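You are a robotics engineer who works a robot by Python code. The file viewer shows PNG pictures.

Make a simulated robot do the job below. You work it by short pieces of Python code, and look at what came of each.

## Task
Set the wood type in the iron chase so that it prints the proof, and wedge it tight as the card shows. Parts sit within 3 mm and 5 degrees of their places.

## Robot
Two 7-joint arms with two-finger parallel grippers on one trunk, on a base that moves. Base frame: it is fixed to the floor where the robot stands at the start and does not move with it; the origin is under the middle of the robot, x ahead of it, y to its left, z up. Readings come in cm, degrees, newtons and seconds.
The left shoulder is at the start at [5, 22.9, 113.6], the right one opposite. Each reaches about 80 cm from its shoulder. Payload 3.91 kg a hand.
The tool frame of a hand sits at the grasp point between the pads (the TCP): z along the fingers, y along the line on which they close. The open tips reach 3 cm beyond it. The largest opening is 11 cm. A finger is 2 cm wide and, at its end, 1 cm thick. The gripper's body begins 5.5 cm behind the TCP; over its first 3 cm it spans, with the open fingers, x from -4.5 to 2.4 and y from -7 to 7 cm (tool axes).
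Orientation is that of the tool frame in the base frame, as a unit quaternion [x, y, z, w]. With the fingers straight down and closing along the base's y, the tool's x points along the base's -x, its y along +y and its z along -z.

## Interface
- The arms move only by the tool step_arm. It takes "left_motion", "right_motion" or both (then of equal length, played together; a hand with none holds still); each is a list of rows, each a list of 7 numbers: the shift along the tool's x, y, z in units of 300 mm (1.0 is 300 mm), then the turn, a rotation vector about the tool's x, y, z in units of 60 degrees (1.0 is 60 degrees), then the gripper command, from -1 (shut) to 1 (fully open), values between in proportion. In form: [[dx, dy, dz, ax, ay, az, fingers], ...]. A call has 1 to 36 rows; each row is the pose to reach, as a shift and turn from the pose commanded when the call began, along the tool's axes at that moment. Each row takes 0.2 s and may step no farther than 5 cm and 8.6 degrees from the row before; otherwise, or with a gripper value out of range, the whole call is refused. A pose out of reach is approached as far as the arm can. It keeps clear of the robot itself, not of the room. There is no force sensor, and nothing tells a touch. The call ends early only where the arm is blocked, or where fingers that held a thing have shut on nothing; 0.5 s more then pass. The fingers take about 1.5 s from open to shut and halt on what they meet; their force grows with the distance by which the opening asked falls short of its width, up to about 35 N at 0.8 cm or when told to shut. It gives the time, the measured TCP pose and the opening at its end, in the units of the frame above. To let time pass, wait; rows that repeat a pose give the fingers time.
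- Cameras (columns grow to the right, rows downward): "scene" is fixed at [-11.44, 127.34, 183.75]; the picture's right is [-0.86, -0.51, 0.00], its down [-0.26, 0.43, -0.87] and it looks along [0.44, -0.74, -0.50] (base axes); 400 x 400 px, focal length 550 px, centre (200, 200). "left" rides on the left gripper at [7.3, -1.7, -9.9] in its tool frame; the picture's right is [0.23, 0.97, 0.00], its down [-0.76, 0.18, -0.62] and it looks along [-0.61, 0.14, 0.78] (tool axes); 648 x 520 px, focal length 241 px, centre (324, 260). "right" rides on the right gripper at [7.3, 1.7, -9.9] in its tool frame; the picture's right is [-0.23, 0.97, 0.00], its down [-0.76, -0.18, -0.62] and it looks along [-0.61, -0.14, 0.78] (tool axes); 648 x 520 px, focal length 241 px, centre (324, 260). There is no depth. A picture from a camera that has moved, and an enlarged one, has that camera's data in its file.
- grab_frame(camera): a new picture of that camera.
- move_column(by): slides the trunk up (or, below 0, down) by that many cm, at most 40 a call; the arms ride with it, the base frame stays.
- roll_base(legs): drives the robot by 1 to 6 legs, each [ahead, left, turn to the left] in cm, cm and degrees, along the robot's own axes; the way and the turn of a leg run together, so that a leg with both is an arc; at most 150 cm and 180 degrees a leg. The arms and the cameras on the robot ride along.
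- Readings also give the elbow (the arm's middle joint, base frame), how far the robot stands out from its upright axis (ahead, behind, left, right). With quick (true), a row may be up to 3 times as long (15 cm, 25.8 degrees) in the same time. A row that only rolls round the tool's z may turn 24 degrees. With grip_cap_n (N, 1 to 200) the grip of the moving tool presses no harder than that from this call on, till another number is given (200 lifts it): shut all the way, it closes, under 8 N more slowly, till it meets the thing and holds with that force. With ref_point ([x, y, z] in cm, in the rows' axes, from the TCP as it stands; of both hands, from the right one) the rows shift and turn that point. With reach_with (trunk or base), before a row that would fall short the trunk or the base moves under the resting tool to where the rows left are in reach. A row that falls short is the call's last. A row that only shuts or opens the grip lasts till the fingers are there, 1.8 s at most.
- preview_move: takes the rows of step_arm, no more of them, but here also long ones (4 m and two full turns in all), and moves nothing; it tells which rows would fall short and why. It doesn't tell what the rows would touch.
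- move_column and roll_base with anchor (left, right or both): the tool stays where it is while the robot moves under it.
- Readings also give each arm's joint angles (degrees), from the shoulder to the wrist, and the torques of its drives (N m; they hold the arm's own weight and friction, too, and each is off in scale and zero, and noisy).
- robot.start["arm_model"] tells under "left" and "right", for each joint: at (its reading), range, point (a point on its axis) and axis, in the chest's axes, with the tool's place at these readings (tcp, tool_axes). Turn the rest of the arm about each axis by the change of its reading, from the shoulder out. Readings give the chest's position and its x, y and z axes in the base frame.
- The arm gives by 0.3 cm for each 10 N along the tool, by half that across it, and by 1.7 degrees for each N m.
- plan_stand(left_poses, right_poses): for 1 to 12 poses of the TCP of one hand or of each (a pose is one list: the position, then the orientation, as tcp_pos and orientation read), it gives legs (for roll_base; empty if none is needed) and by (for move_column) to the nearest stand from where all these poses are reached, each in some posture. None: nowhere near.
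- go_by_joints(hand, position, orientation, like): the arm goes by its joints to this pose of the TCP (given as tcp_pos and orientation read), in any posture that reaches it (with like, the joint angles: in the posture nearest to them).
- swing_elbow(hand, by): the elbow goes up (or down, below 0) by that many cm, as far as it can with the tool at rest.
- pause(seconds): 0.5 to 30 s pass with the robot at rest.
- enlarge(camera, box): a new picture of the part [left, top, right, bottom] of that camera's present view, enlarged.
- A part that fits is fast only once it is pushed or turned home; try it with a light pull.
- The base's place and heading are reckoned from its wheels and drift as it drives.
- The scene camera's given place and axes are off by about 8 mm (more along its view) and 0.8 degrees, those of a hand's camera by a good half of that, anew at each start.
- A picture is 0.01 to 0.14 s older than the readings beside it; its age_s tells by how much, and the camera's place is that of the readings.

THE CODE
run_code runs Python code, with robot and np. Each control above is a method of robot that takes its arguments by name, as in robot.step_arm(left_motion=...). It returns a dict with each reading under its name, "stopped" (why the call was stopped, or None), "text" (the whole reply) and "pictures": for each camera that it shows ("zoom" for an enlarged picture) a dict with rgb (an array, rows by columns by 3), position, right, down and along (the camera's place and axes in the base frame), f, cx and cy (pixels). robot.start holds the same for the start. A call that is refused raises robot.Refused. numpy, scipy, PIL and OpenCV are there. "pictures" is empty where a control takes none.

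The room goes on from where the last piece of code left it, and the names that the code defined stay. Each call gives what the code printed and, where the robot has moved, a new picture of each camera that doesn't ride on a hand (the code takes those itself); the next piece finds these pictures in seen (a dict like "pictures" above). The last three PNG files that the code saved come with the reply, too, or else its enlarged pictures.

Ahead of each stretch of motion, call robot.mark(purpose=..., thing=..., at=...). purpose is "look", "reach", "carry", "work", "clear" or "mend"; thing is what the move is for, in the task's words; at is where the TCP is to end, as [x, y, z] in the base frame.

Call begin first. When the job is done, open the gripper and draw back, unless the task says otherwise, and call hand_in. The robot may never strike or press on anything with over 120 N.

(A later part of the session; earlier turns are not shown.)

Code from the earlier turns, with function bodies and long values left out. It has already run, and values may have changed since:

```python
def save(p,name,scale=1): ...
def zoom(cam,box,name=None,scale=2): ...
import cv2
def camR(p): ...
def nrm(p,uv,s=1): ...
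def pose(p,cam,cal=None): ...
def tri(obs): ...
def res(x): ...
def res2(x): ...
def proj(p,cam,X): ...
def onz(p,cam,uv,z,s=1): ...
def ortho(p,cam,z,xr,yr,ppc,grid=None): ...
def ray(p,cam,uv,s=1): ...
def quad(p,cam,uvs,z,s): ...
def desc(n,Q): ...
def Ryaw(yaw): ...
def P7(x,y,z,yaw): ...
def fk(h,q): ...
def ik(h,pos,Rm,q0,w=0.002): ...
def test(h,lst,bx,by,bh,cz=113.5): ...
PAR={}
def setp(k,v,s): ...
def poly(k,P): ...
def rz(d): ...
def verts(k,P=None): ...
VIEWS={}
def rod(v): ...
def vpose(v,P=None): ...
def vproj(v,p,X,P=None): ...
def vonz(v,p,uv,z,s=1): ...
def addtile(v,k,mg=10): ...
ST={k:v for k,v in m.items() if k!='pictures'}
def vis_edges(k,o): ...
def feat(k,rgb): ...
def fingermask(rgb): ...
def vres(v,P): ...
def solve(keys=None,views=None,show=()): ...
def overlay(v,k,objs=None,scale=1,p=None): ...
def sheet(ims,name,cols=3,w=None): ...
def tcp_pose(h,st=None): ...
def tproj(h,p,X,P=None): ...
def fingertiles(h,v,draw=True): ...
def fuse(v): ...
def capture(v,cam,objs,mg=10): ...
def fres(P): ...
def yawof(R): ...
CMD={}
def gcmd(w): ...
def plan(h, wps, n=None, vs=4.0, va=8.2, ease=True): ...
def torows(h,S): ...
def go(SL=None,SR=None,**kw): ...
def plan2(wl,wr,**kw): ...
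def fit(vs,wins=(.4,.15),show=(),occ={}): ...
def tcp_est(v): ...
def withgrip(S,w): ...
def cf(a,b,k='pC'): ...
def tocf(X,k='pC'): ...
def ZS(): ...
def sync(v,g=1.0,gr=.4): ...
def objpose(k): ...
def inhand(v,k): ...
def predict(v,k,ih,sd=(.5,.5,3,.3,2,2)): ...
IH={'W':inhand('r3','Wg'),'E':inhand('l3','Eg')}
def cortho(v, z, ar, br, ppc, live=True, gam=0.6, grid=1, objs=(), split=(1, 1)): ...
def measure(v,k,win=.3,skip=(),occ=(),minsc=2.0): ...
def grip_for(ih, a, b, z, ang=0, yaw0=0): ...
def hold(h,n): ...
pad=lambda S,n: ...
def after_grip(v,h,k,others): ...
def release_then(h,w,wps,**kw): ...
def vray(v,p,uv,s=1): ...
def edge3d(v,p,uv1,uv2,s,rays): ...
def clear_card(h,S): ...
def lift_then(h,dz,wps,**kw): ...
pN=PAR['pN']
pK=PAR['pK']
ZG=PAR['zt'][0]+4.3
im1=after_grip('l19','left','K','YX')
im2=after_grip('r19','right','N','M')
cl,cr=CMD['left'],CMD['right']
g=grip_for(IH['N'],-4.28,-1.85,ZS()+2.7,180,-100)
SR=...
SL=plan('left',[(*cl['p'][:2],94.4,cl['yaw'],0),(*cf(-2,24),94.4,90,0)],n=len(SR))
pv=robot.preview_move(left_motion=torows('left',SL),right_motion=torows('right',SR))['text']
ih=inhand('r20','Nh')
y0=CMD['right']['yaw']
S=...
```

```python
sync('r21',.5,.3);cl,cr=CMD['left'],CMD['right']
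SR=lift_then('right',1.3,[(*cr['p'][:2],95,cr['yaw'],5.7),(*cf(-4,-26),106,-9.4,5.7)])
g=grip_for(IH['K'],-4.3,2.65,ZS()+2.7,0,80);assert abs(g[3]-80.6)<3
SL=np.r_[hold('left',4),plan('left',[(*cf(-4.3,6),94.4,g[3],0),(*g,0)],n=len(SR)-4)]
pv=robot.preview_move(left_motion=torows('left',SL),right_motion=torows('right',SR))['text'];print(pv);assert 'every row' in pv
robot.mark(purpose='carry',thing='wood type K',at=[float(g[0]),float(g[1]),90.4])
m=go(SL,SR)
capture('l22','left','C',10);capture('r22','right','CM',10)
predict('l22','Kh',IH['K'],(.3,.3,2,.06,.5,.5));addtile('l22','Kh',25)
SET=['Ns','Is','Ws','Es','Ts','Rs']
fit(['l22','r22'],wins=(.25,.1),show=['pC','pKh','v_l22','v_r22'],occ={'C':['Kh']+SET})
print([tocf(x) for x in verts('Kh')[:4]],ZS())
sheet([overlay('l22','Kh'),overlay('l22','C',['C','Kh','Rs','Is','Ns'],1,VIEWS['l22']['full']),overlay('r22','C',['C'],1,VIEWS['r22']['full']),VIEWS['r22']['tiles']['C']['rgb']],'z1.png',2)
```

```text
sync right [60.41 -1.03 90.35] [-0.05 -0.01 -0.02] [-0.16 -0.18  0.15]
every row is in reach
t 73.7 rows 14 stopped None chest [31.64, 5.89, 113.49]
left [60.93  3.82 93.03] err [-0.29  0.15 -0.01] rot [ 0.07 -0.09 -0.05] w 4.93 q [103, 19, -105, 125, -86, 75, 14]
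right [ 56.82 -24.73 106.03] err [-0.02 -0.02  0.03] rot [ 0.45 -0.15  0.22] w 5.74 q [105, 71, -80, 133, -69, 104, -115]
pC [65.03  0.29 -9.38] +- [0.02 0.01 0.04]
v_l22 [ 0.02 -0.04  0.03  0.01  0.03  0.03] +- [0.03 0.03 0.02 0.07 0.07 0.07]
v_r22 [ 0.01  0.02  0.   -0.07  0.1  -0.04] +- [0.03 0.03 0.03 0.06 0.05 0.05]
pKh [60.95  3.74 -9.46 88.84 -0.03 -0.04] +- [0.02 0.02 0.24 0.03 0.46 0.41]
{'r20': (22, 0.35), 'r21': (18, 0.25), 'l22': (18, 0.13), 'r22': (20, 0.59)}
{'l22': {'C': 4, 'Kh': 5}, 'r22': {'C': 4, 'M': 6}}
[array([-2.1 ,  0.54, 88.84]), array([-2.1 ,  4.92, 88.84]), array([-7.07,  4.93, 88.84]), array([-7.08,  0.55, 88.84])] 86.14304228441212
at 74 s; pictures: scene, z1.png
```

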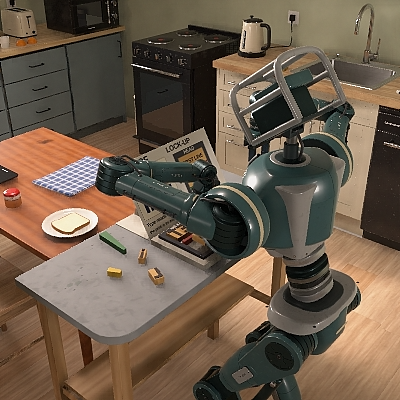

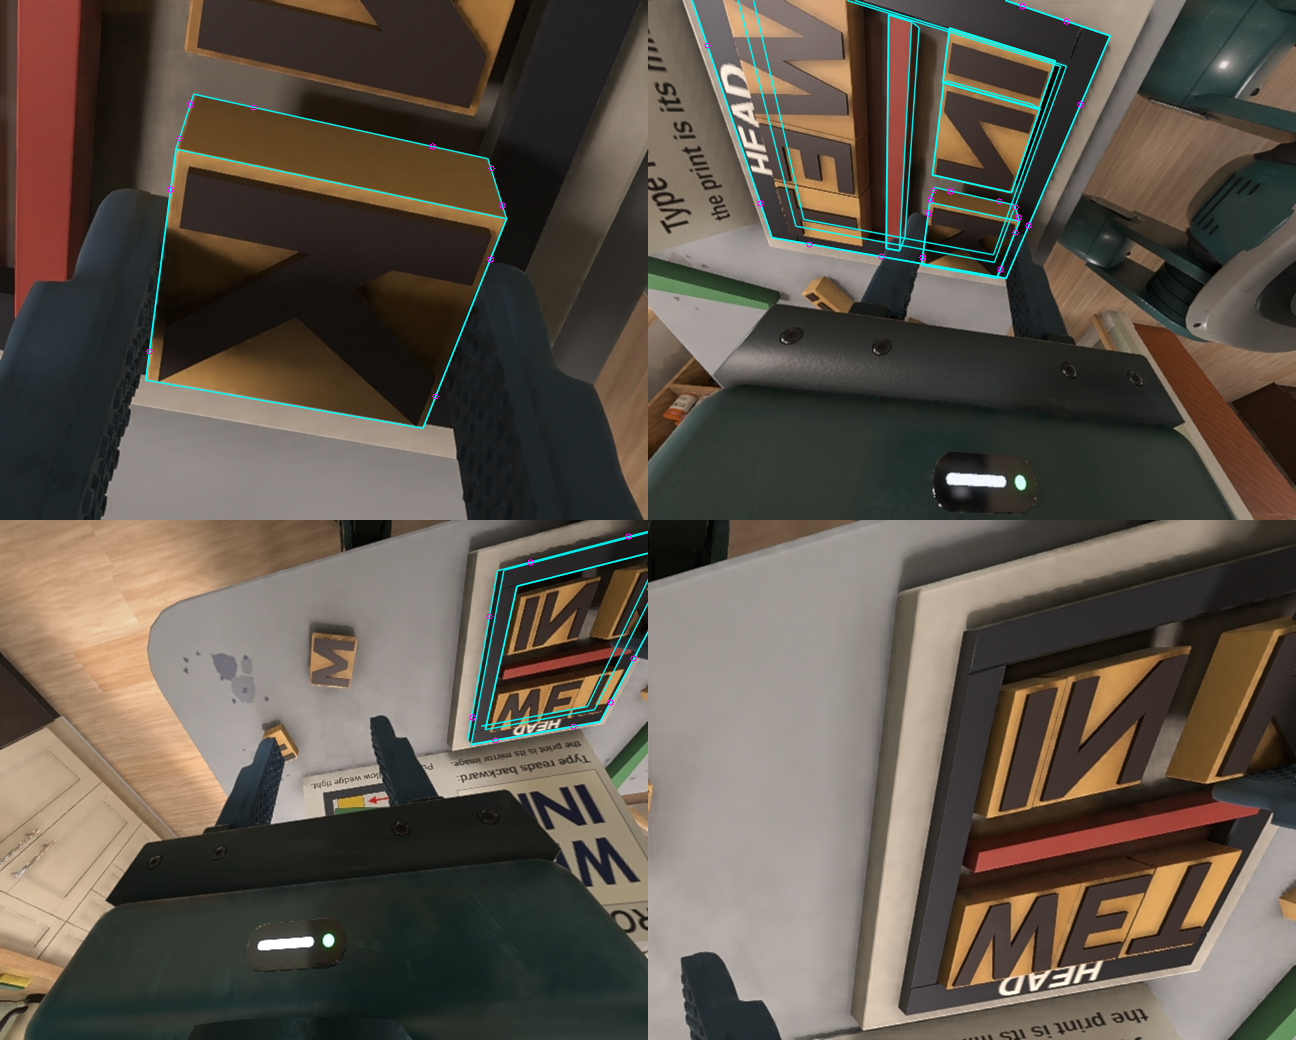

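```python
ih=inhand('l22','Kh');sync('l22',.7,.5);y0=CMD['left']['yaw']
S=np.array([(*grip_for(ih,-4.3,2.3+db,ZS()+dz,0,y0),0) for db,dz in[(.3,1.85),(.22,.9),(.1,.3),(-.01,.1),(-.04,0.05)]])
m=go(np.r_[S,S[-1:],[[*S[-1,:4],5.7]]])
capture('l23','left','C',10)
fit(['l23'],wins=(.2,.1),occ={'C':SET})
setp('pKs',[*cf(-4.3,2.3),PAR['pC'][2]],[.5,.5,3]);SET.append('Ks')
sheet([cortho('l23',ZS()+2,(-9,3),(-8,8),60,objs=['Ns','Is','Rs'],split=(1,2))],'z1.png',2)
```

```text
sync left [60.94  3.8  93.01] [-0.27  0.13 -0.03] [ 0.18 -0.08 -0.01]
t 75.3 rows 7 stopped None chest [31.64, 5.88, 113.49]
left [61.29  3.32 90.29] err [ 0.13  0.02 -0.07] rot [ 0.07 -0.09 -0.12] w 5.72 q [100, 18, -108, 124, -90, 73, 14]
right [ 56.82 -24.71 105.99] err [-0.02 -0.   -0.01] rot [0.47 0.08 0.11] w 5.74 q [105, 71, -80, 133, -69, 104, -115]
{'l23': {'C': 6}}
at 75 s; pictures: scene, z1.png
```

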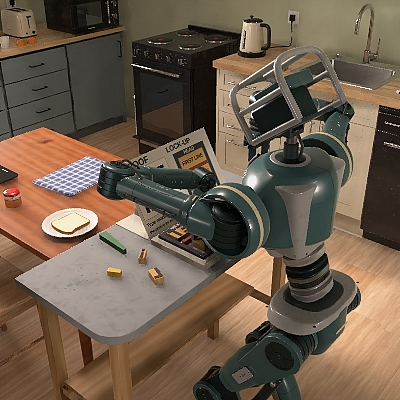

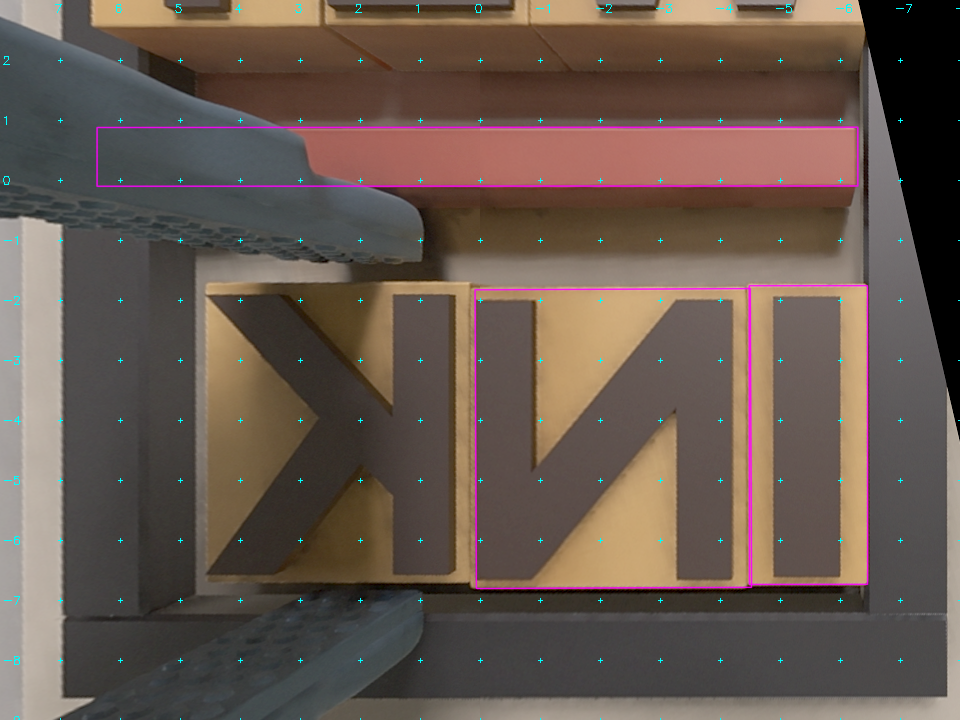

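```python
setp('pKs',[*cf(-4.2,2.36),PAR['pC'][2]],[.5,.5,3])
sync('l23',.5,.3);cl=CMD['left'];pX=PAR['pX']
gx=pX[:2]+(rz(pX[2])@[0,.22,0])[:2]
SL=lift_then('left',1.3,[(*cl['p'][:2],94.3,cl['yaw'],5.7),(*gx,92.5,pX[2]+90,7.0)]);print(clear_card('left',SL))
robot.mark(purpose='reach',thing='wood type !',at=[float(gx[0]),float(gx[1]),88.2])
m=go(SL)
capture('l24','left','XLYGC',15)
fit(['l24'],show=['pX','wX','v_l24'],occ={'C':SET})
sheet([overlay('l24','X',list('XLYGC'),1,VIEWS['l24']['full']),overlay('l24','X')],'z1.png',2)
```

```text
sync left [61.27  3.34 90.34] [ 0.12  0.04 -0.02] [ 0.18 -0.08  0.  ]
[ 6.9   4.9   8.15 13.81]
t 79.5 rows 18 stopped None chest [31.55, 5.98, 113.7]
left [75.03 15.89 92.22] err [ 0.06 -0.   -0.28] rot [-0.05  0.22  0.07] w 6.92 q [107, 43, -114, 114, -84, 74, 103]
right [ 56.82 -24.71 105.98] err [-0.02 -0.   -0.02] rot [0.47 0.08 0.11] w 5.74 q [105, 71, -80, 134, -69, 104, -115]
wX [1.77] +- [0.01]
pX [ 75.17  15.99 116.44] +- [0.01 0.01 0.13]
v_l24 [-0.03  0.01 -0.05  0.03 -0.05 -0.05] +- [0.02 0.02 0.02 0.06 0.06 0.04]
{'l22': (18, 0.09), 'r22': (20, 0.61), 'l23': (12, 0.44), 'l24': (44, 0.24)}
{'l24': {'X': 6, 'L': 4, 'Y': 6, 'G': 4, 'C': 2}}
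at 79 s; pictures: scene, z1.png
```

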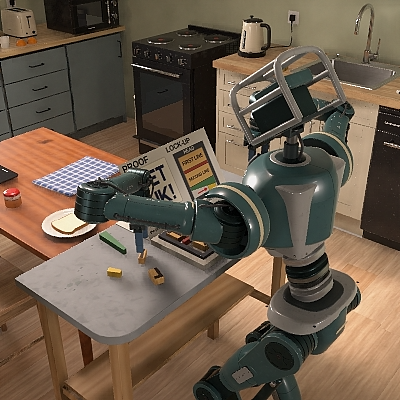

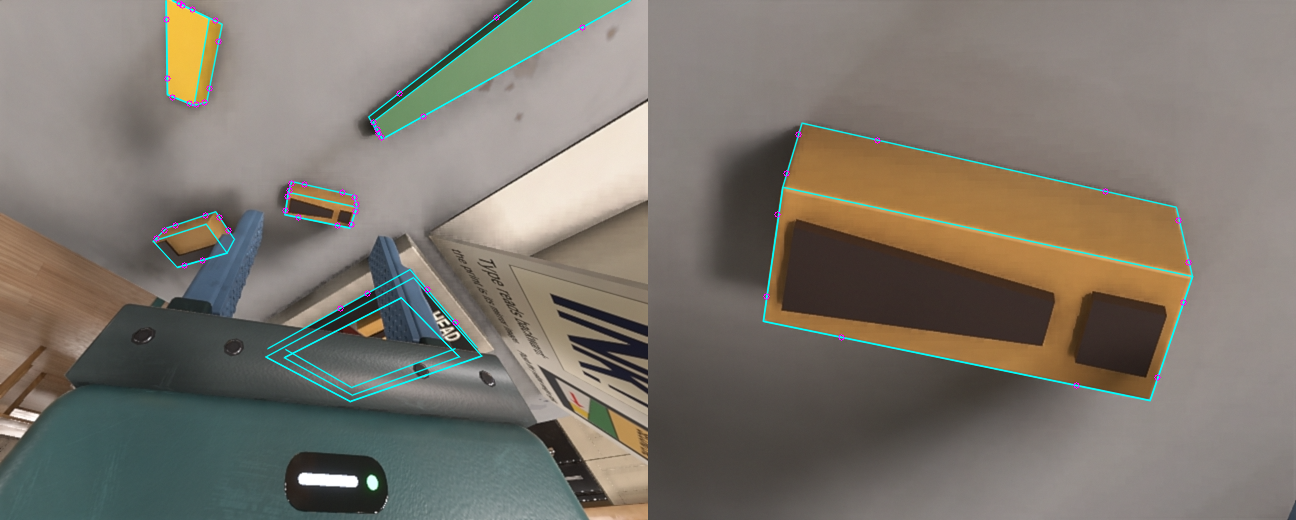

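```python
sync('l24',.9,.4);pX=PAR['pX'];gx=pX[:2]+(rz(pX[2])@[0,.25,0])[:2]
SL=plan('left',[(*gx,PAR['zt'][0]+4.33,pX[2]+90,7.0)],vs=2)
m=go(withgrip(SL,0))
im1=after_grip('l25','left','X','LYG')
assert 4.6<ST['left_width']<5.2 and np.abs(IH['X'][0][:2]).max()<.5
cl=CMD['left'];g=grip_for(IH['X'],-4.22,5.75,ZS()+2.7,0,80);assert abs(g[3]-80.6)<3
SL=lift_then('left',1.3,[(*cl['p'][:2],94.3,cl['yaw']-10,0),(*cf(-4.22,8),94.3,g[3],0),(*g,0)])
robot.mark(purpose='carry',thing='wood type !',at=[float(g[0]),float(g[1]),90.4])
m=go(SL)
capture('l26','left','C',10)
predict('l26','Xh',IH['X'],(.3,.3,2,.06,.5,.5));addtile('l26','Xh',25)
fit(['l26'],wins=(.25,.1),show=['pC','pXh','v_l26'],occ={'C':['Xh']+SET})
print([tocf(x) for x in verts('Xh')[:4]],ZS())
sheet([im1,overlay('l26','Xh'),overlay('l26','C',['C','Xh','Ks'],1,VIEWS['l26']['full']),cortho('l26',ZS()+2.0,(-9,3),(-6,10),40,objs=['Ks'])],'z1.png',2)
```

```text
sync left [75.06 15.92 92.35] [ 0.09  0.03 -0.15] [0.01 0.23 0.13]
t 82.0 rows 4 stopped None chest [31.55, 5.98, 113.7]
left [74.88 15.79 88.44] err [-0.06 -0.09  0.16] rot [-0.05  0.22 -0.09] w 4.94 q [102, 42, -116, 113, -88, 70, 104]
right [ 56.82 -24.71 105.99] err [-0.02 -0.   -0.01] rot [0.47 0.08 0.11] w 5.74 q [105, 71, -80, 134, -69, 104, -115]
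pXg [ 75.19  15.92 116.28  83.95  -0.     0.  ] +- [0.02 0.02 0.4  0.04 0.3  0.29]
{'r22': (20, 0.62), 'l23': (12, 0.44), 'l24': (44, 0.24), 'l25': (28, 0.17)}
{'l25': {'L': 4, 'Y': 4, 'G': 3, 'Xg': 3}}
inhand [ 0.31 -0.    4.47] [179.8   -0.13 -89.93]
sync left [74.93 15.78 88.42] [-0.01 -0.1   0.14] [ 0.03  0.23 -0.09]
t 86.1 rows 18 stopped None chest [31.55, 6.0, 113.69]
left [61.75  7.06 93.31] err [-0.11  0.11 -0.01] rot [-0.09 -0.07 -0.01] w 4.94 q [104, 26, -106, 129, -86, 75, 11]
right [ 56.81 -24.69 106.  ] err [-0.03  0.02  0.  ] rot [0.47 0.08 0.11] w 5.74 q [105, 71, -80, 134, -69, 104, -115]
pC [65.03  0.28 -9.39] +- [0.02 0.01 0.04]
v_l26 [-0.07 -0.03  0.06 -0.03 -0.01 -0.05] +- [0.03 0.03 0.03 0.07 0.07 0.07]
pXh [61.82  6.69 -9.17 88.75 -0.29 -0.22] +- [0.03 0.03 0.39 0.04 0.48 0.42]
{'l23': (12, 0.45), 'l24': (44, 0.26), 'l25': (28, 0.18), 'l26': (16, 0.47)}
{'l26': {'C': 3, 'Xh': 5}}
[array([-1.72,  4.92, 88.77]), array([-1.73,  6.69, 88.76]), array([-6.71,  6.67, 88.74]), array([-6.7 ,  4.9 , 88.75])] 86.15183144350341
at 86 s; pictures: scene, z1.png
```

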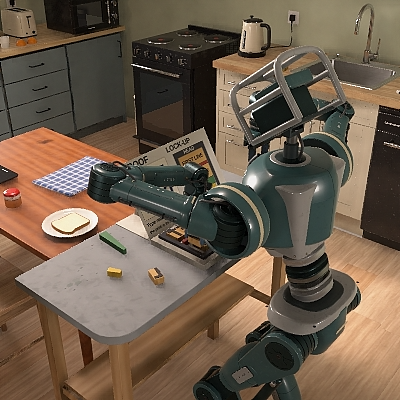

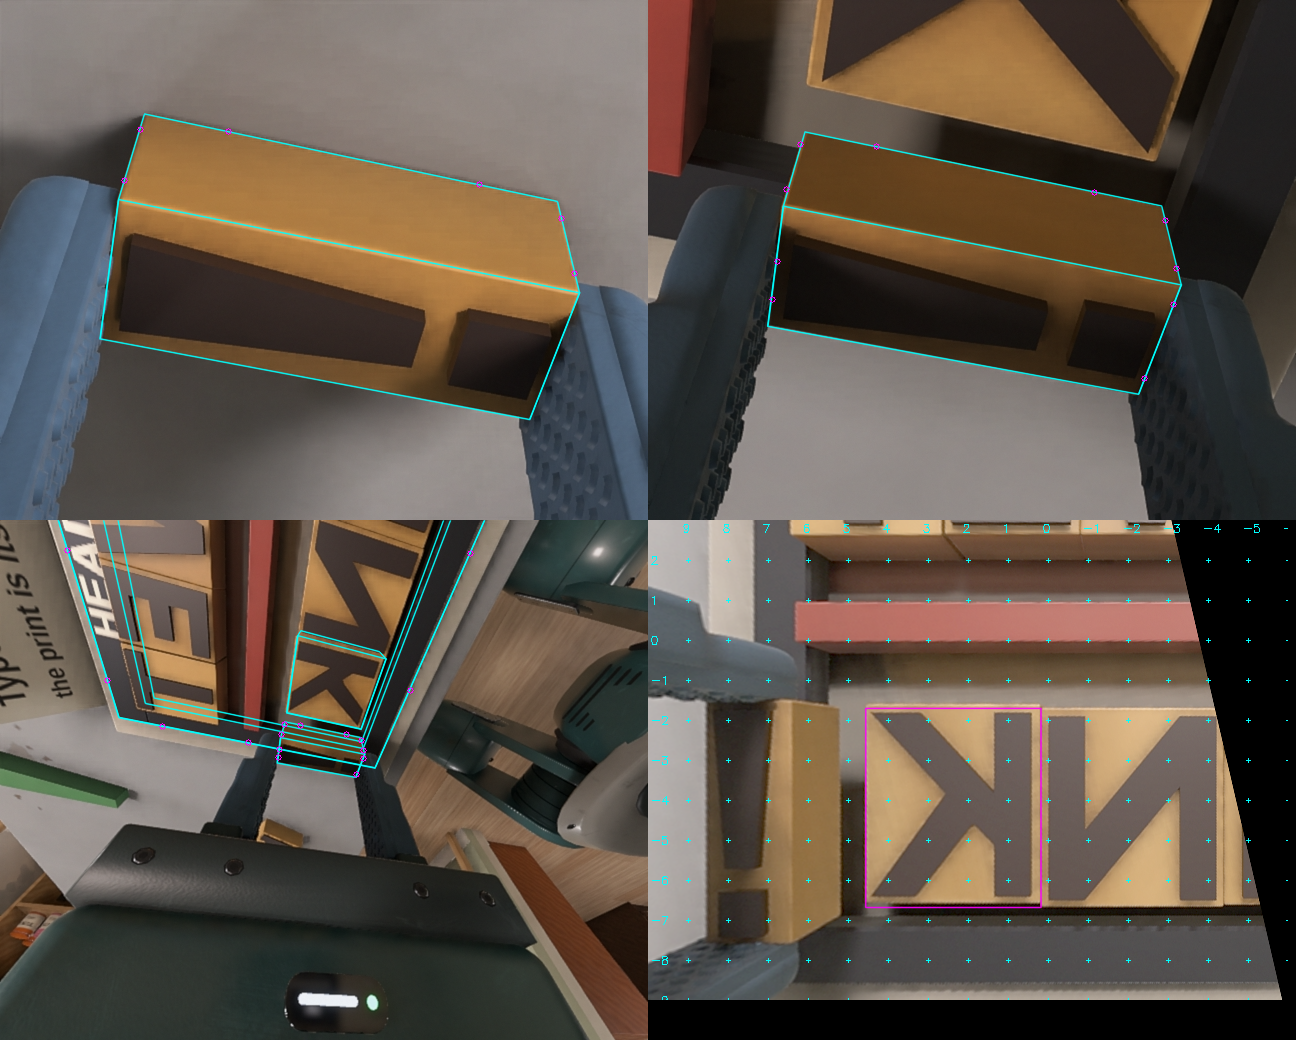

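```python
ih=inhand('l26','Xh');sync('l26',.7,.5);y0=CMD['left']['yaw']
S=np.array([(*grip_for(ih,-4.22,5.44+db,ZS()+dz,0,y0),0) for db,dz in[(.25,1.85),(.06,1.5),(0,1.25),(0,.7),(0,.2),(0,0.02)]])
m=go(S)
capture('l27','left','C',10)
measure('l27','C',.15,occ=SET);solve()
predict('l27','Xp',ih,(.3,.3,2,.3,2,2));addtile('l27','Xp',25)
print([tocf(x) for x in verts('Xp')[:4]],ZS())
sheet([overlay('l27','Xp'),cortho('l27',ZS()+2.0,(-9,2),(-5,8),47,objs=['Ks','Xp'])],'z1.png',2)
```

```text
sync left [61.85  6.99 93.24] [-0.    0.04 -0.08] [-0.04 -0.11  0.07]
t 87.6 rows 6 stopped None chest [31.55, 6.0, 113.69]
left [61.9   6.65 90.8 ] err [0.1  0.01 0.14] rot [0.09 0.07 0.14] w 4.94 q [101, 25, -108, 128, -91, 73, 12]
right [ 56.82 -24.69 106.  ] err [-0.02  0.02  0.  ] rot [0.47 0.08 0.11] w 5.74 q [105, 71, -80, 134, -69, 104, -115]
[array([-1.72,  4.54, 86.26]), array([-1.72,  6.31, 86.25]), array([-6.7 ,  6.3 , 86.26]), array([-6.69,  4.53, 86.27])] 86.15176520908823
at 88 s; pictures: scene, z1.png
```

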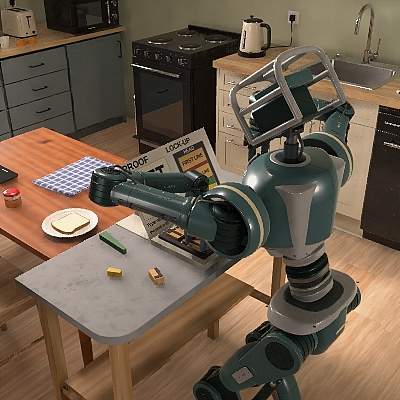

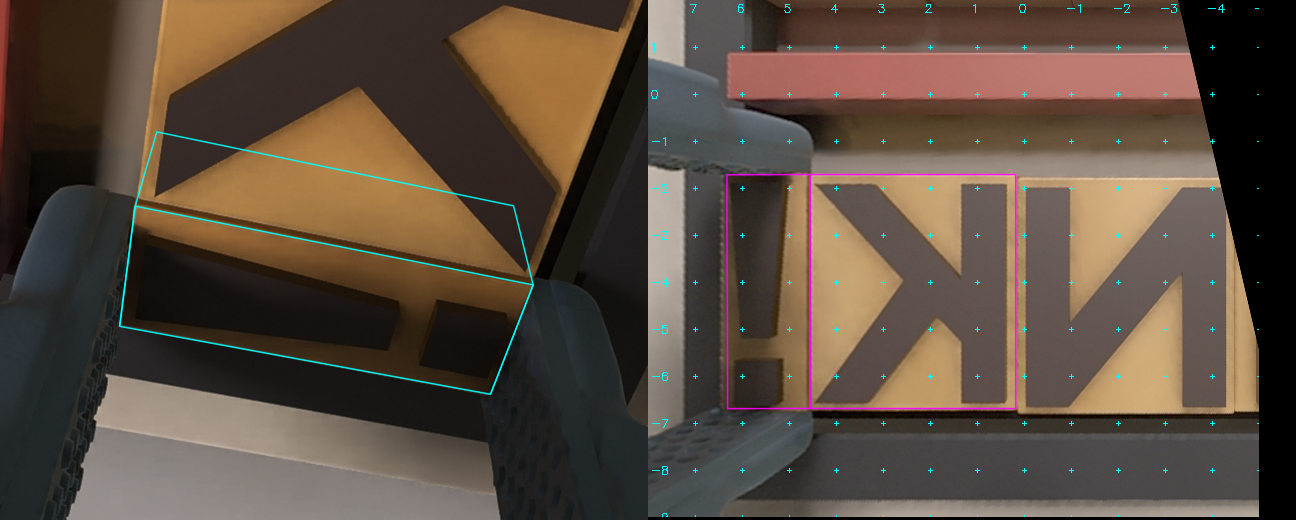

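```python
setp('pXs',[*PAR['pXp'][:3]],[.05,.05,.5]);VIEWS['l27']['tiles'].pop('Xp');SET.append('Xs')
sync('l27',.5,.3);cl=CMD['left'];pG=PAR['pG'];gg=pG[:2]+(rz(pG[2])@[-1.05,0.1,0])[:2];print(pG,gg)
robot.mark(purpose='clear',thing='wood type !',at=[float(x) for x in cl['p']])
S=hold('left',1);S[0,4]=5.7;m=go(S);cl=CMD['left']
SL=lift_then('left',1.3,[(*cl['p'][:2],94.3,cl['yaw'],5.7),(78,16.5,94.3,140,4.6),(*gg,92.3,pG[2]+90,4.2)]);print(clear_card('left',SL),clear_card('left',[np.array([*gg,88.1,pG[2]+90])]))
pv=robot.preview_move(left_motion=torows('left',SL))['text'];print(pv);assert 'every row' in pv and clear_card('left',SL).min()>1.5
robot.mark(purpose='reach',thing='green wedge',at=[float(gg[0]),float(gg[1]),88.1])
m=go(SL)
capture('l28','left','GLYC',15)
fit(['l28'],show=['pG','dG','v_l28'],occ={'C':SET})
sheet([overlay('l28','G',list('LYGC'),1,VIEWS['l28']['full']),overlay('l28','G')],'z1.png',2)
```

```text
sync left [61.83  6.61 90.74] [ 0.03 -0.03  0.09] [0.07 0.17 0.19]
[87.71 15.6  75.63] [87.35 14.6 ]
t 88.2 rows 1 stopped None chest [31.55, 5.98, 113.69]
left [61.9   6.62 90.8 ] err [ 0.08 -0.    0.1 ] rot [0.09 0.07 0.08] w 5.72 q [101, 25, -108, 128, -91, 73, 12]
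right [ 56.82 -24.71 105.99] err [-0.02 -0.   -0.01] rot [0.47 0.08 0.11] w 5.74 q [105, 71, -80, 134, -69, 104, -115]
[1.68 3.65 4.86 5.53] [1.7  4.14 9.19 4.42]
every row is in reach
t 91.5 rows 13 stopped None chest [31.49, 6.03, 113.53]
left [87.24 14.56 92.4 ] err [-0.11 -0.04  0.1 ] rot [-0.13 -0.1  -0.11] w 4.2 q [101, 32, -111, 82, -79, 76, 42]
right [ 56.8  -24.72 106.01] err [-0.04 -0.01  0.01] rot [ 0.46 -0.04  0.11] w 5.74 q [105, 71, -80, 133, -69, 104, -115]
dG [ 1.17  2.77 12.67] +- [0.01 0.01 0.01]
pG [87.71 15.59 75.61] +- [0.01 0.01 0.08]
v_l28 [-0.    0.04  0.01 -0.05 -0.04  0.01] +- [0.03 0.03 0.02 0.07 0.06 0.05]
{'l25': (28, 0.18), 'l26': (16, 0.46), 'l27': (6, 0.23), 'l28': (18, 0.34)}
{'l28': {'G': 6, 'L': 0, 'Y': 3, 'C': 0}}
at 91 s; pictures: scene, z1.png
```

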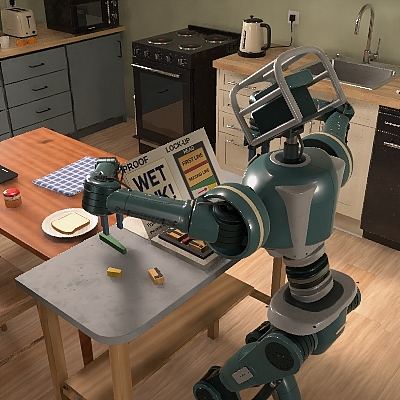

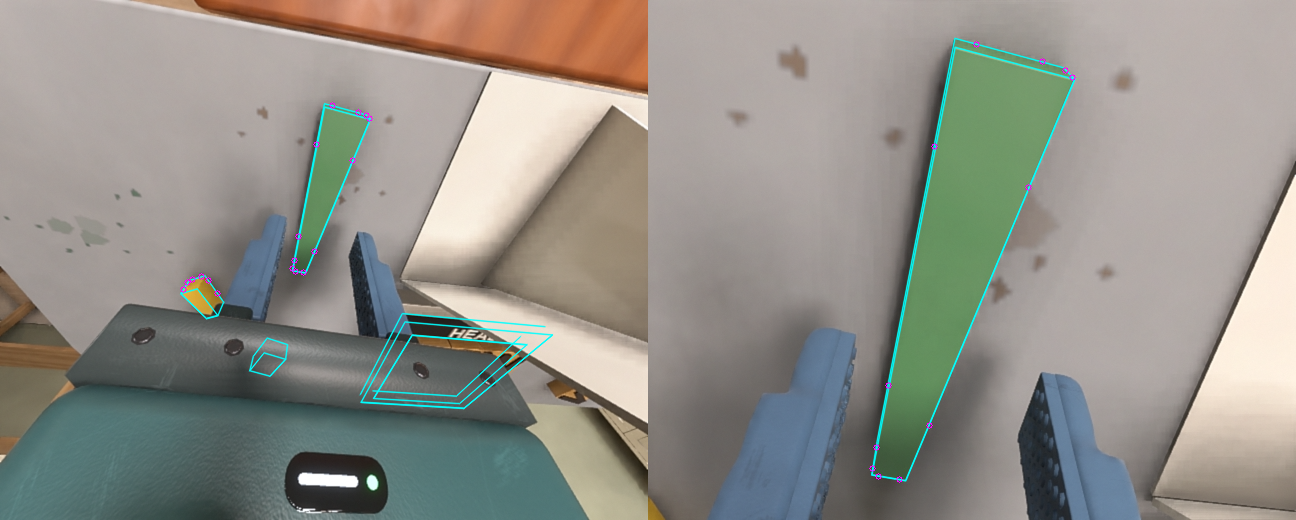

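```python
sync('l28',.8,.4);pG=PAR['pG'];gg=pG[:2]+(rz(pG[2])@[-1.05,0.1,0])[:2]
SL=plan('left',[(*gg,PAR['zt'][0]+4.13,pG[2]+90,4.2)],vs=2)
m=go(withgrip(SL,0))
im1=after_grip('l29','left','G','Y')
sheet([im1],'z1.png')
```

```text
sync left [87.29 14.52 92.39] [-0.06 -0.09  0.09] [-0.09 -0.06 -0.07]
t 94.1 rows 5 stopped None chest [31.49, 6.02, 113.53]
left [87.18 14.48 88.1 ] err [-0.17 -0.12  0.01] rot [-0.13 -0.1  -0.2 ] w 2.01 q [96, 32, -112, 81, -81, 72, 42]
right [ 56.8  -24.72 106.  ] err [-0.04 -0.01  0.  ] rot [0.47 0.08 0.11] w 5.74 q [105, 71, -80, 133, -69, 104, -115]
pGg [87.62 15.42 75.73 83.92  0.04  0.14] +- [0.05 0.05 0.21 0.04 0.29 0.29]
{'l26': (16, 0.47), 'l27': (6, 0.23), 'l28': (18, 0.23), 'l29': (8, 0.67)}
{'l29': {'Y': 0, 'Gg': 4}}
inhand [ 0.14 -1.    4.18] [-179.92   -0.06  -90.25]
sync left [87.23 14.49 88.11] [-0.13 -0.11  0.02] [-0.09 -0.02 -0.12]
at 94 s; pictures: scene, z1.png
```

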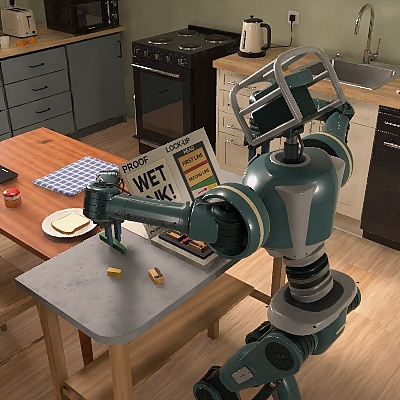

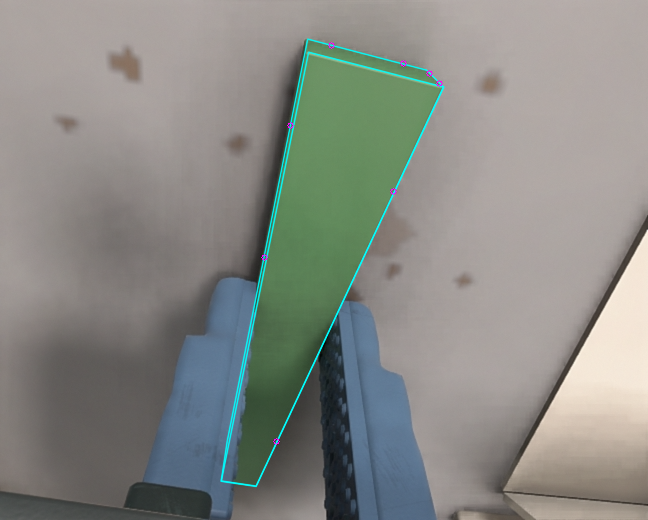

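```python
cl=CMD['left'];g=grip_for(IH['G'],-7.6,0,ZS()+2.0,0,80);print(g);assert abs(g[3]-80.6)<3
SL=lift_then('left',1.3,[(cl['p'][0]-.3,cl['p'][1]+.8,94.3,cl['yaw'],0),(75,15,94.3,140,0),(*cf(-8.6,1),94.3,g[3],0),(*g,0)],vs=3.5);print(clear_card('left',SL))
pv=robot.preview_move(left_motion=torows('left',SL))['text'];print(pv);assert 'every row' in pv and clear_card('left',SL).min()>1.5
robot.mark(purpose='carry',thing='green wedge',at=[float(x) for x in g[:3]])
m=go(SL)
capture('l30','left','C',10);capture('r30','right','CM',10)
predict('l30','Gh',IH['G'],(.3,.3,2,.08,1,1));addtile('l30','Gh',15);addtile('r30','Gh',15)
fit(['l30','r30'],wins=(.25,.1),show=['pC','pGh','v_l30'],occ={'C':['Gh']+SET})
print([tocf(x) for x in verts('Gh')[:4]],ZS())
sheet([overlay('r30','Gh'),overlay('l30','Gh'),overlay('l30','C',['C','Gh'],1,VIEWS['l30']['full']),cortho('l30',ZS()+2.0,(-9,4),(-8,8),40)],'z1.png',2)
```

```text
(np.float64(56.57700350888704), np.float64(1.8347873860118504), np.float64(92.34081927297727), np.float64(80.35840887858049))
[1.62 3.42 4.93 4.68]
every row is in reach
t 97.6 rows 15 stopped None chest [31.72, 5.94, 113.63]
left [56.73  1.85 92.24] err [ 0.15  0.02 -0.1 ] rot [ 0.16 -0.01 -0.34] w 2.02 q [102, 12, -104, 127, -87, 74, 23]
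right [ 56.81 -24.72 106.01] err [-0.03 -0.01  0.01] rot [0.47 0.08 0.11] w 5.74 q [105, 71, -80, 134, -69, 104, -115]
pC [65.04  0.28 -9.4 ] +- [0.01 0.01 0.04]
v_l30 [-0.   -0.01  0.02 -0.    0.    0.  ] +- [0.03 0.03 0.02 0.07 0.06 0.06]
pGh [57.73  1.52 -9.49 88.1   0.31 -0.13] +- [0.02 0.02 0.15 0.05 0.45 0.46]
{'l28': (18, 0.37), 'l29': (8, 0.94), 'l30': (14, 0.32), 'r30': (28, 0.47)}
{'l30': {'C': 3, 'Gh': 4}, 'r30': {'C': 3, 'M': 6, 'Gh': 5}}
[array([-7.42, -6.31, 88.07]), array([-7.4 ,  6.36, 88.14]), array([-8.57,  6.36, 88.14]), array([-10.2 ,  -6.31,  88.06])] 86.15615583794525
at 98 s; pictures: scene, z1.png
```

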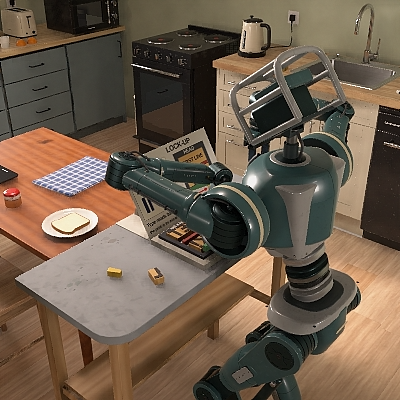

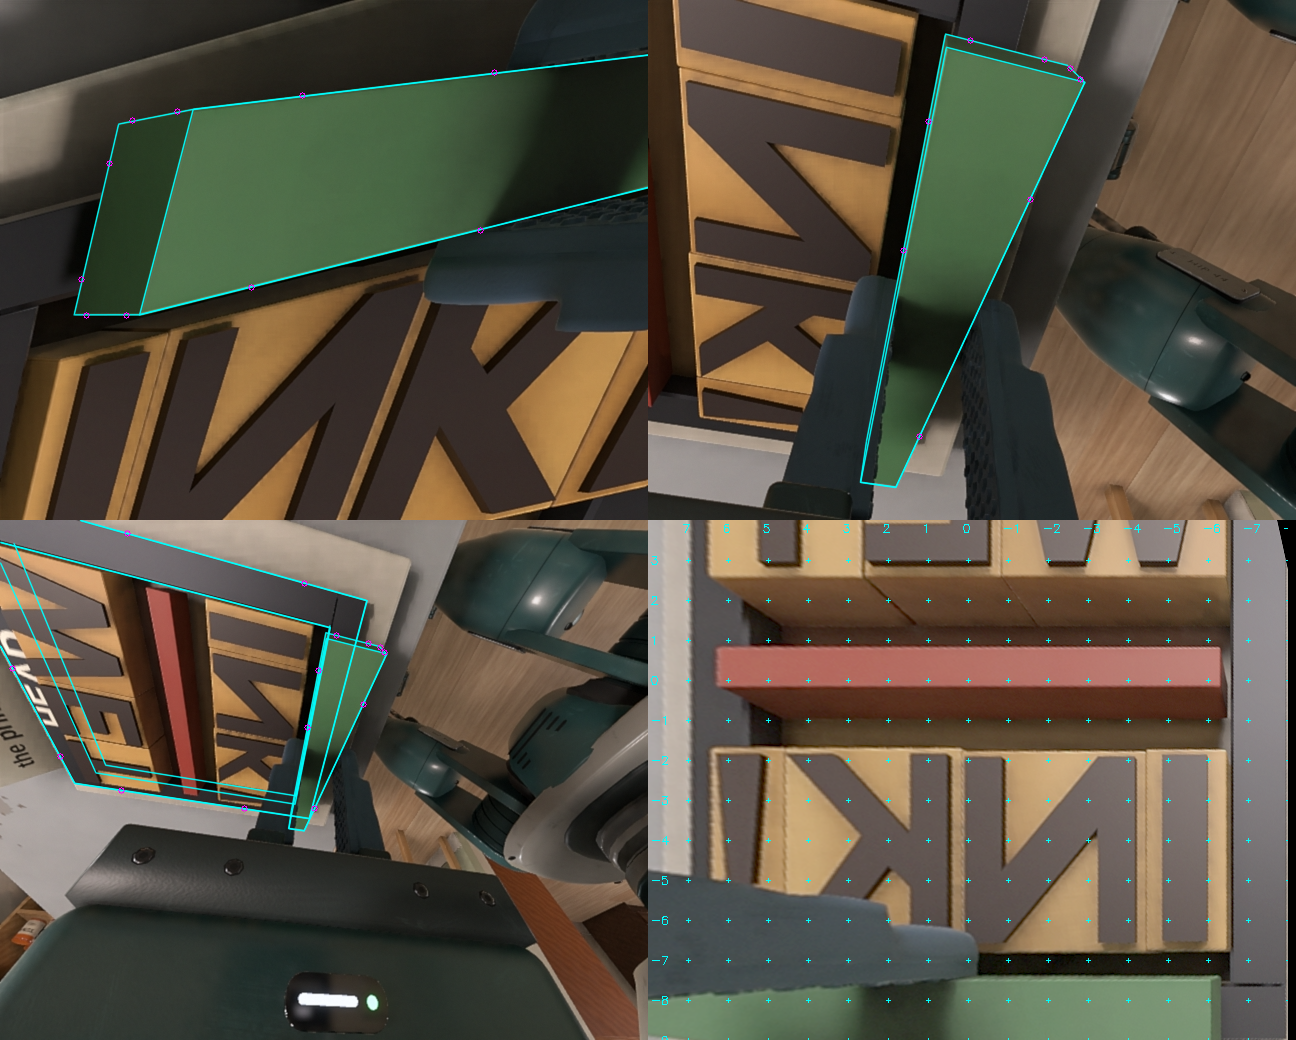

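```python
ih=inhand('l30','Gh');print(ih[0]);sync('l30',.7,.4);y0=CMD['left']['yaw']
S=np.array([(*grip_for(ih,a,0,ZS()+dz,0,y0),0) for a,dz in[(-7.4,1.6),(-7.15,1.4),(-6.7,1.38),(-6.15,1.38),(-5.6,1.38),(-5.1,1.38),(-4.6,1.38),(-4.1,1.38),(-3.7,1.38),(-3.45,1.38)]])
robot.mark(purpose='work',thing='second line and red strip, closed up with the green wedge',at=[float(x) for x in S[-1,:3]])
m=go(S)
for k in('Is','Ns','Ks','Xs'): setp('p'+k,[*cf(-.92,tocf(PAR['p'+k])[1]),PAR['pC'][2]],[.5,.5,3])
for v,k in(('r17','Is'),('r21','Ns')): VIEWS[v]['obs'].pop(k,None)
setp('pRs',[*cf(2.08,0),PAR['pC'][2]],[.3,.1,2])
capture('l31','left','C',10);capture('r31','right','CM',10)
predict('l31','Gp',ih,(.3,.3,2,.08,1,1));addtile('l31','Gp',15);addtile('r31','Gp',15)
fit(['l31','r31'],wins=(.25,.1),show=['pC','pGp','v_l31'],occ={'C':['Gp']+SET})
print([tocf(x) for x in verts('Gp')[:4]],ZS())
sheet([overlay('r31','Gp'),overlay('l31','Gp'),overlay('l31','C',['C','Gp'],1,VIEWS['l31']['full']),cortho('l31',ZS()+2.0,(-6,9),(-8,8),36)],'z1.png',2)
```

```text
[ 0.15 -1.05  4.11]
sync left [56.72  1.84 92.22] [ 0.14  0.   -0.12] [ 0.17  0.   -0.28]
t 100.1 rows 10 stopped None chest [31.62, 5.96, 113.55]
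left [60.43  1.07 91.69] err [-0.19 -0.11  0.04] rot [ 0.16 -0.01  0.02] w 2.02 q [102, 14, -106, 121, -87, 73, 15]
right [ 56.8  -24.72 106.  ] err [-0.04 -0.01  0.  ] rot [0.47 0.08 0.11] w 5.74 q [105, 71, -80, 134, -69, 104, -115]
pC [65.04  0.28 -9.4 ] +- [0.01 0.01 0.04]
v_l31 [-0.03  0.03  0.08 -0.03 -0.02 -0.  ] +- [0.02 0.02 0.02 0.06 0.06 0.06]
pGp [61.51  0.89 -9.22 87.52  0.46  0.64] +- [0.02 0.02 0.11 0.04 0.34 0.4 ]
{'l30': (14, 0.32), 'r30': (28, 0.43), 'l31': (18, 0.24), 'r31': (26, 0.4)}
{'l31': {'C': 5, 'Gp': 4}, 'r31': {'C': 3, 'M': 6, 'Gp': 4}}
[array([-3.56, -6.31, 87.47]), array([-3.6 ,  6.36, 87.57]), array([-4.76,  6.36, 87.58]), array([-6.34, -6.31, 87.5 ])] 86.16250918625352
at 100 s; pictures: scene, z1.png
```

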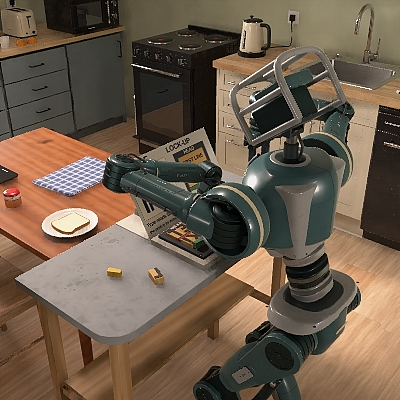

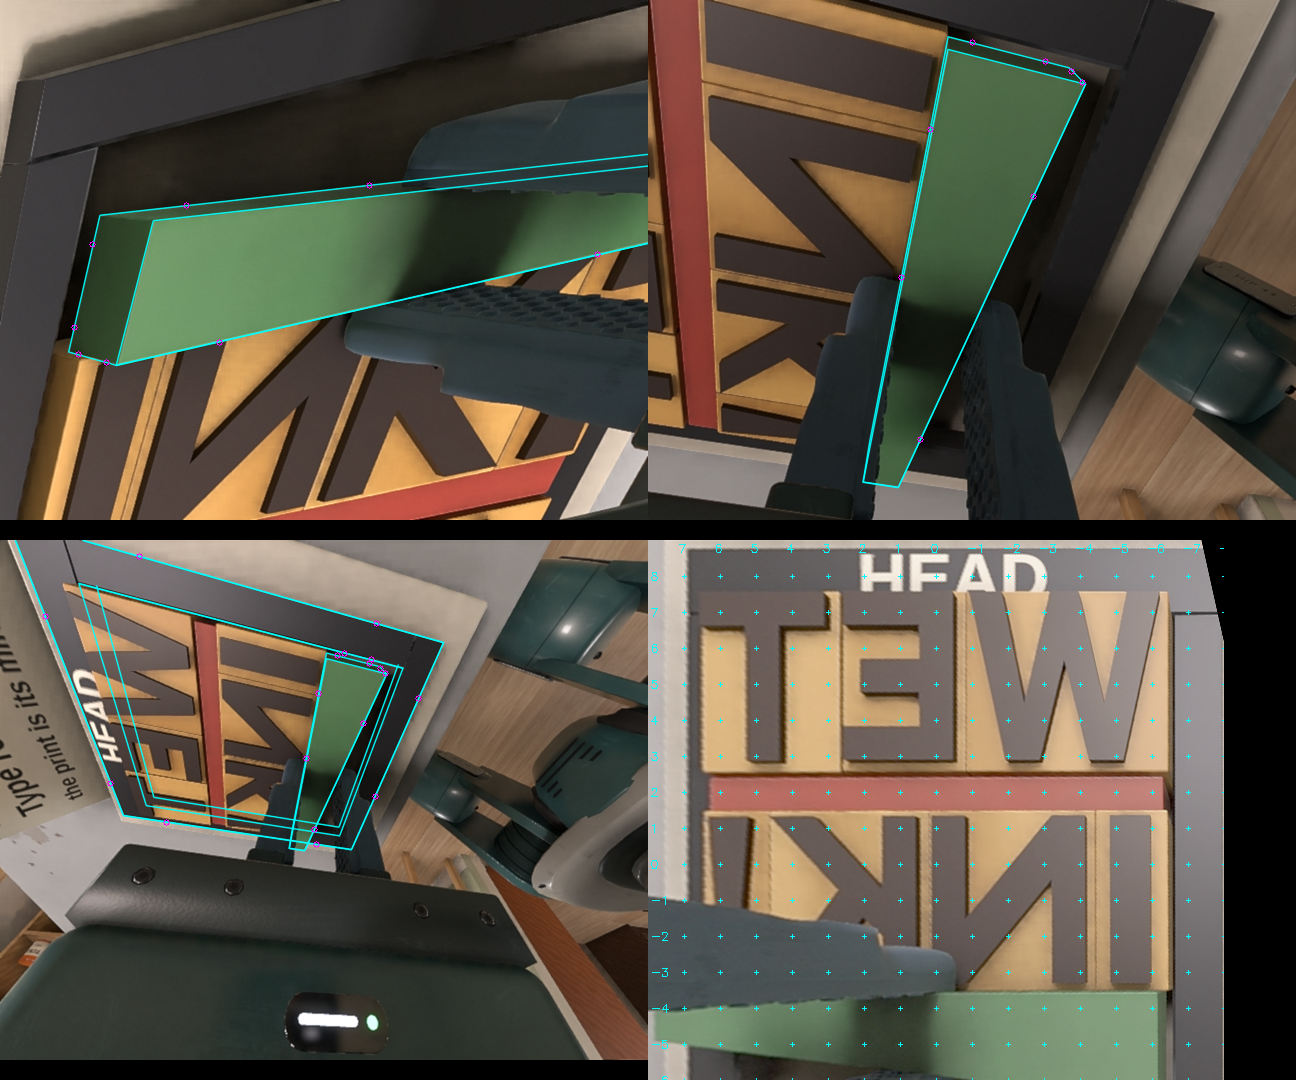

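```python
ih=inhand('l31','Gp');print(ih[0]);sync('l31',.3,.3);y0=CMD['left']['yaw']
S=np.array([(*grip_for(ih,a,.02,ZS()+dz,an,y0),0) for a,dz,an in[(-4.1,1.38,.5),(-4.72,1.28,1.1)]])
gend=grip_for(ih,-4.72,.02,ZS(),1.1,y0)
robot.mark(purpose='carry',thing='green wedge',at=[float(x) for x in gend[:3]])
m=go(S)
capture('l32','left','C',10);capture('r32','right','CM',10)
predict('l32','Gq',ih,(.3,.3,2,.08,1,1));addtile('l32','Gq',15);addtile('r32','Gq',15)
fit(['l32','r32'],wins=(.25,.1),show=['pC','pGq','v_l32'],occ={'C':['Gq']+SET})
print([tocf(x) for x in verts('Gq')[:4]],ZS())
sheet([overlay('r32','Gq'),overlay('l32','Gq'),cortho('l32',ZS()+1.0,(-10,0),(-8,8),40,objs=['Gq']),cortho('l32',ZS()+2.0,(-10,0),(-8,8),40)],'z1.png',2)
```

```text
[ 0.14 -1.01  4.15]
sync left [60.54  1.18 91.67] [-0.08  0.01  0.02] [ 0.21 -0.03  0.07]
t 101.0 rows 2 stopped None chest [31.63, 5.96, 113.55]
left [59.41  1.32 91.55] err [ 0.   -0.04 -0.04] rot [-0.17 -0.15 -0.08] w 2.02 q [102, 13, -106, 123, -87, 73, 19]
right [ 56.81 -24.73 106.  ] err [-0.03 -0.02  0.  ] rot [0.47 0.08 0.11] w 5.74 q [105, 71, -80, 134, -69, 104, -115]
pC [65.04  0.28 -9.4 ] +- [0.01 0.01 0.04]
v_l32 [-0.01  0.05 -0.01 -0.03 -0.05 -0.  ] +- [0.02 0.02 0.02 0.06 0.06 0.06]
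pGq [60.42  1.1  -8.36 87.44 -0.11 -0.31] +- [0.02 0.02 0.12 0.04 0.36 0.5 ]
{'l31': (18, 0.21), 'r31': (26, 0.4), 'l32': (16, 0.27), 'r32': (26, 0.44)}
{'l32': {'C': 4, 'Gq': 4}, 'r32': {'C': 4, 'M': 6, 'Gq': 3}}
[array([-4.57, -6.28, 87.45]), array([-4.8 ,  6.39, 87.43]), array([-5.97,  6.37, 87.42]), array([-7.35, -6.33, 87.44])] 86.16242111404233
at 101 s; pictures: scene, z1.png
```

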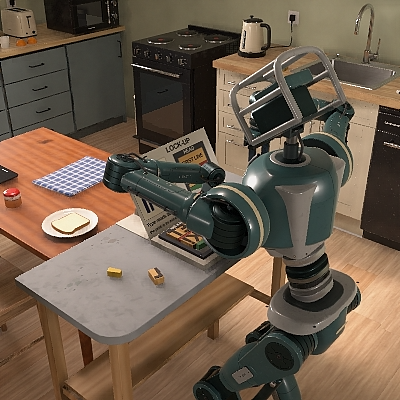

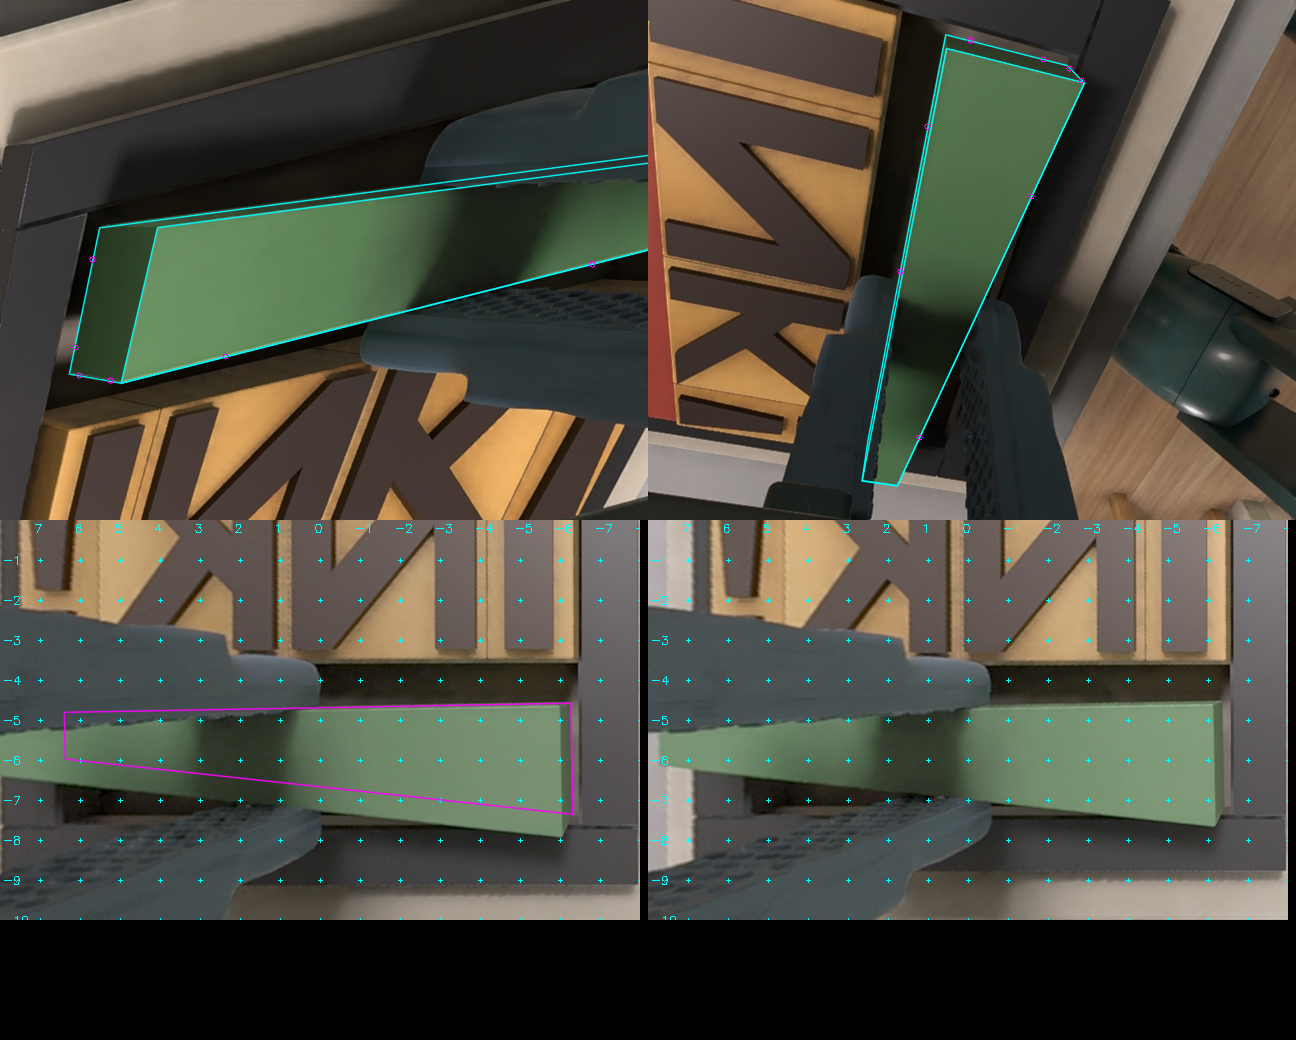

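```python
print(tocf(vpose('l32')[0]),tocf(tcp_est('l32')[0]))
c=tproj('left',VIEWS['l32']['full'],[0,-1.5,2.6]);p=zoom('left',[int(c[0]-54),int(c[1]-50),int(c[0]+54),int(c[1]+36)])
im=cv2.resize(np.clip((p['rgb']/255.)**.6*255,0,255).astype(np.uint8),None,fx=1.6,fy=1.6)
w=ST['left_width']
for th,col in((1.0,(255,0,0)),(1.2,(0,255,255))):
    for x in(1,.5,0):
        for z_ in(3,2.5,2,1.5): cv2.circle(im,tuple(int(t*1.6) for t in tproj('left',p,[x,-w/2-th,z_])),2,col,1)
sheet([im],'z1.png')
```

```text
[ -4.15  -7.85 101.37] [-5.72  0.18 91.61]
at 101 s; pictures: z1.png
```

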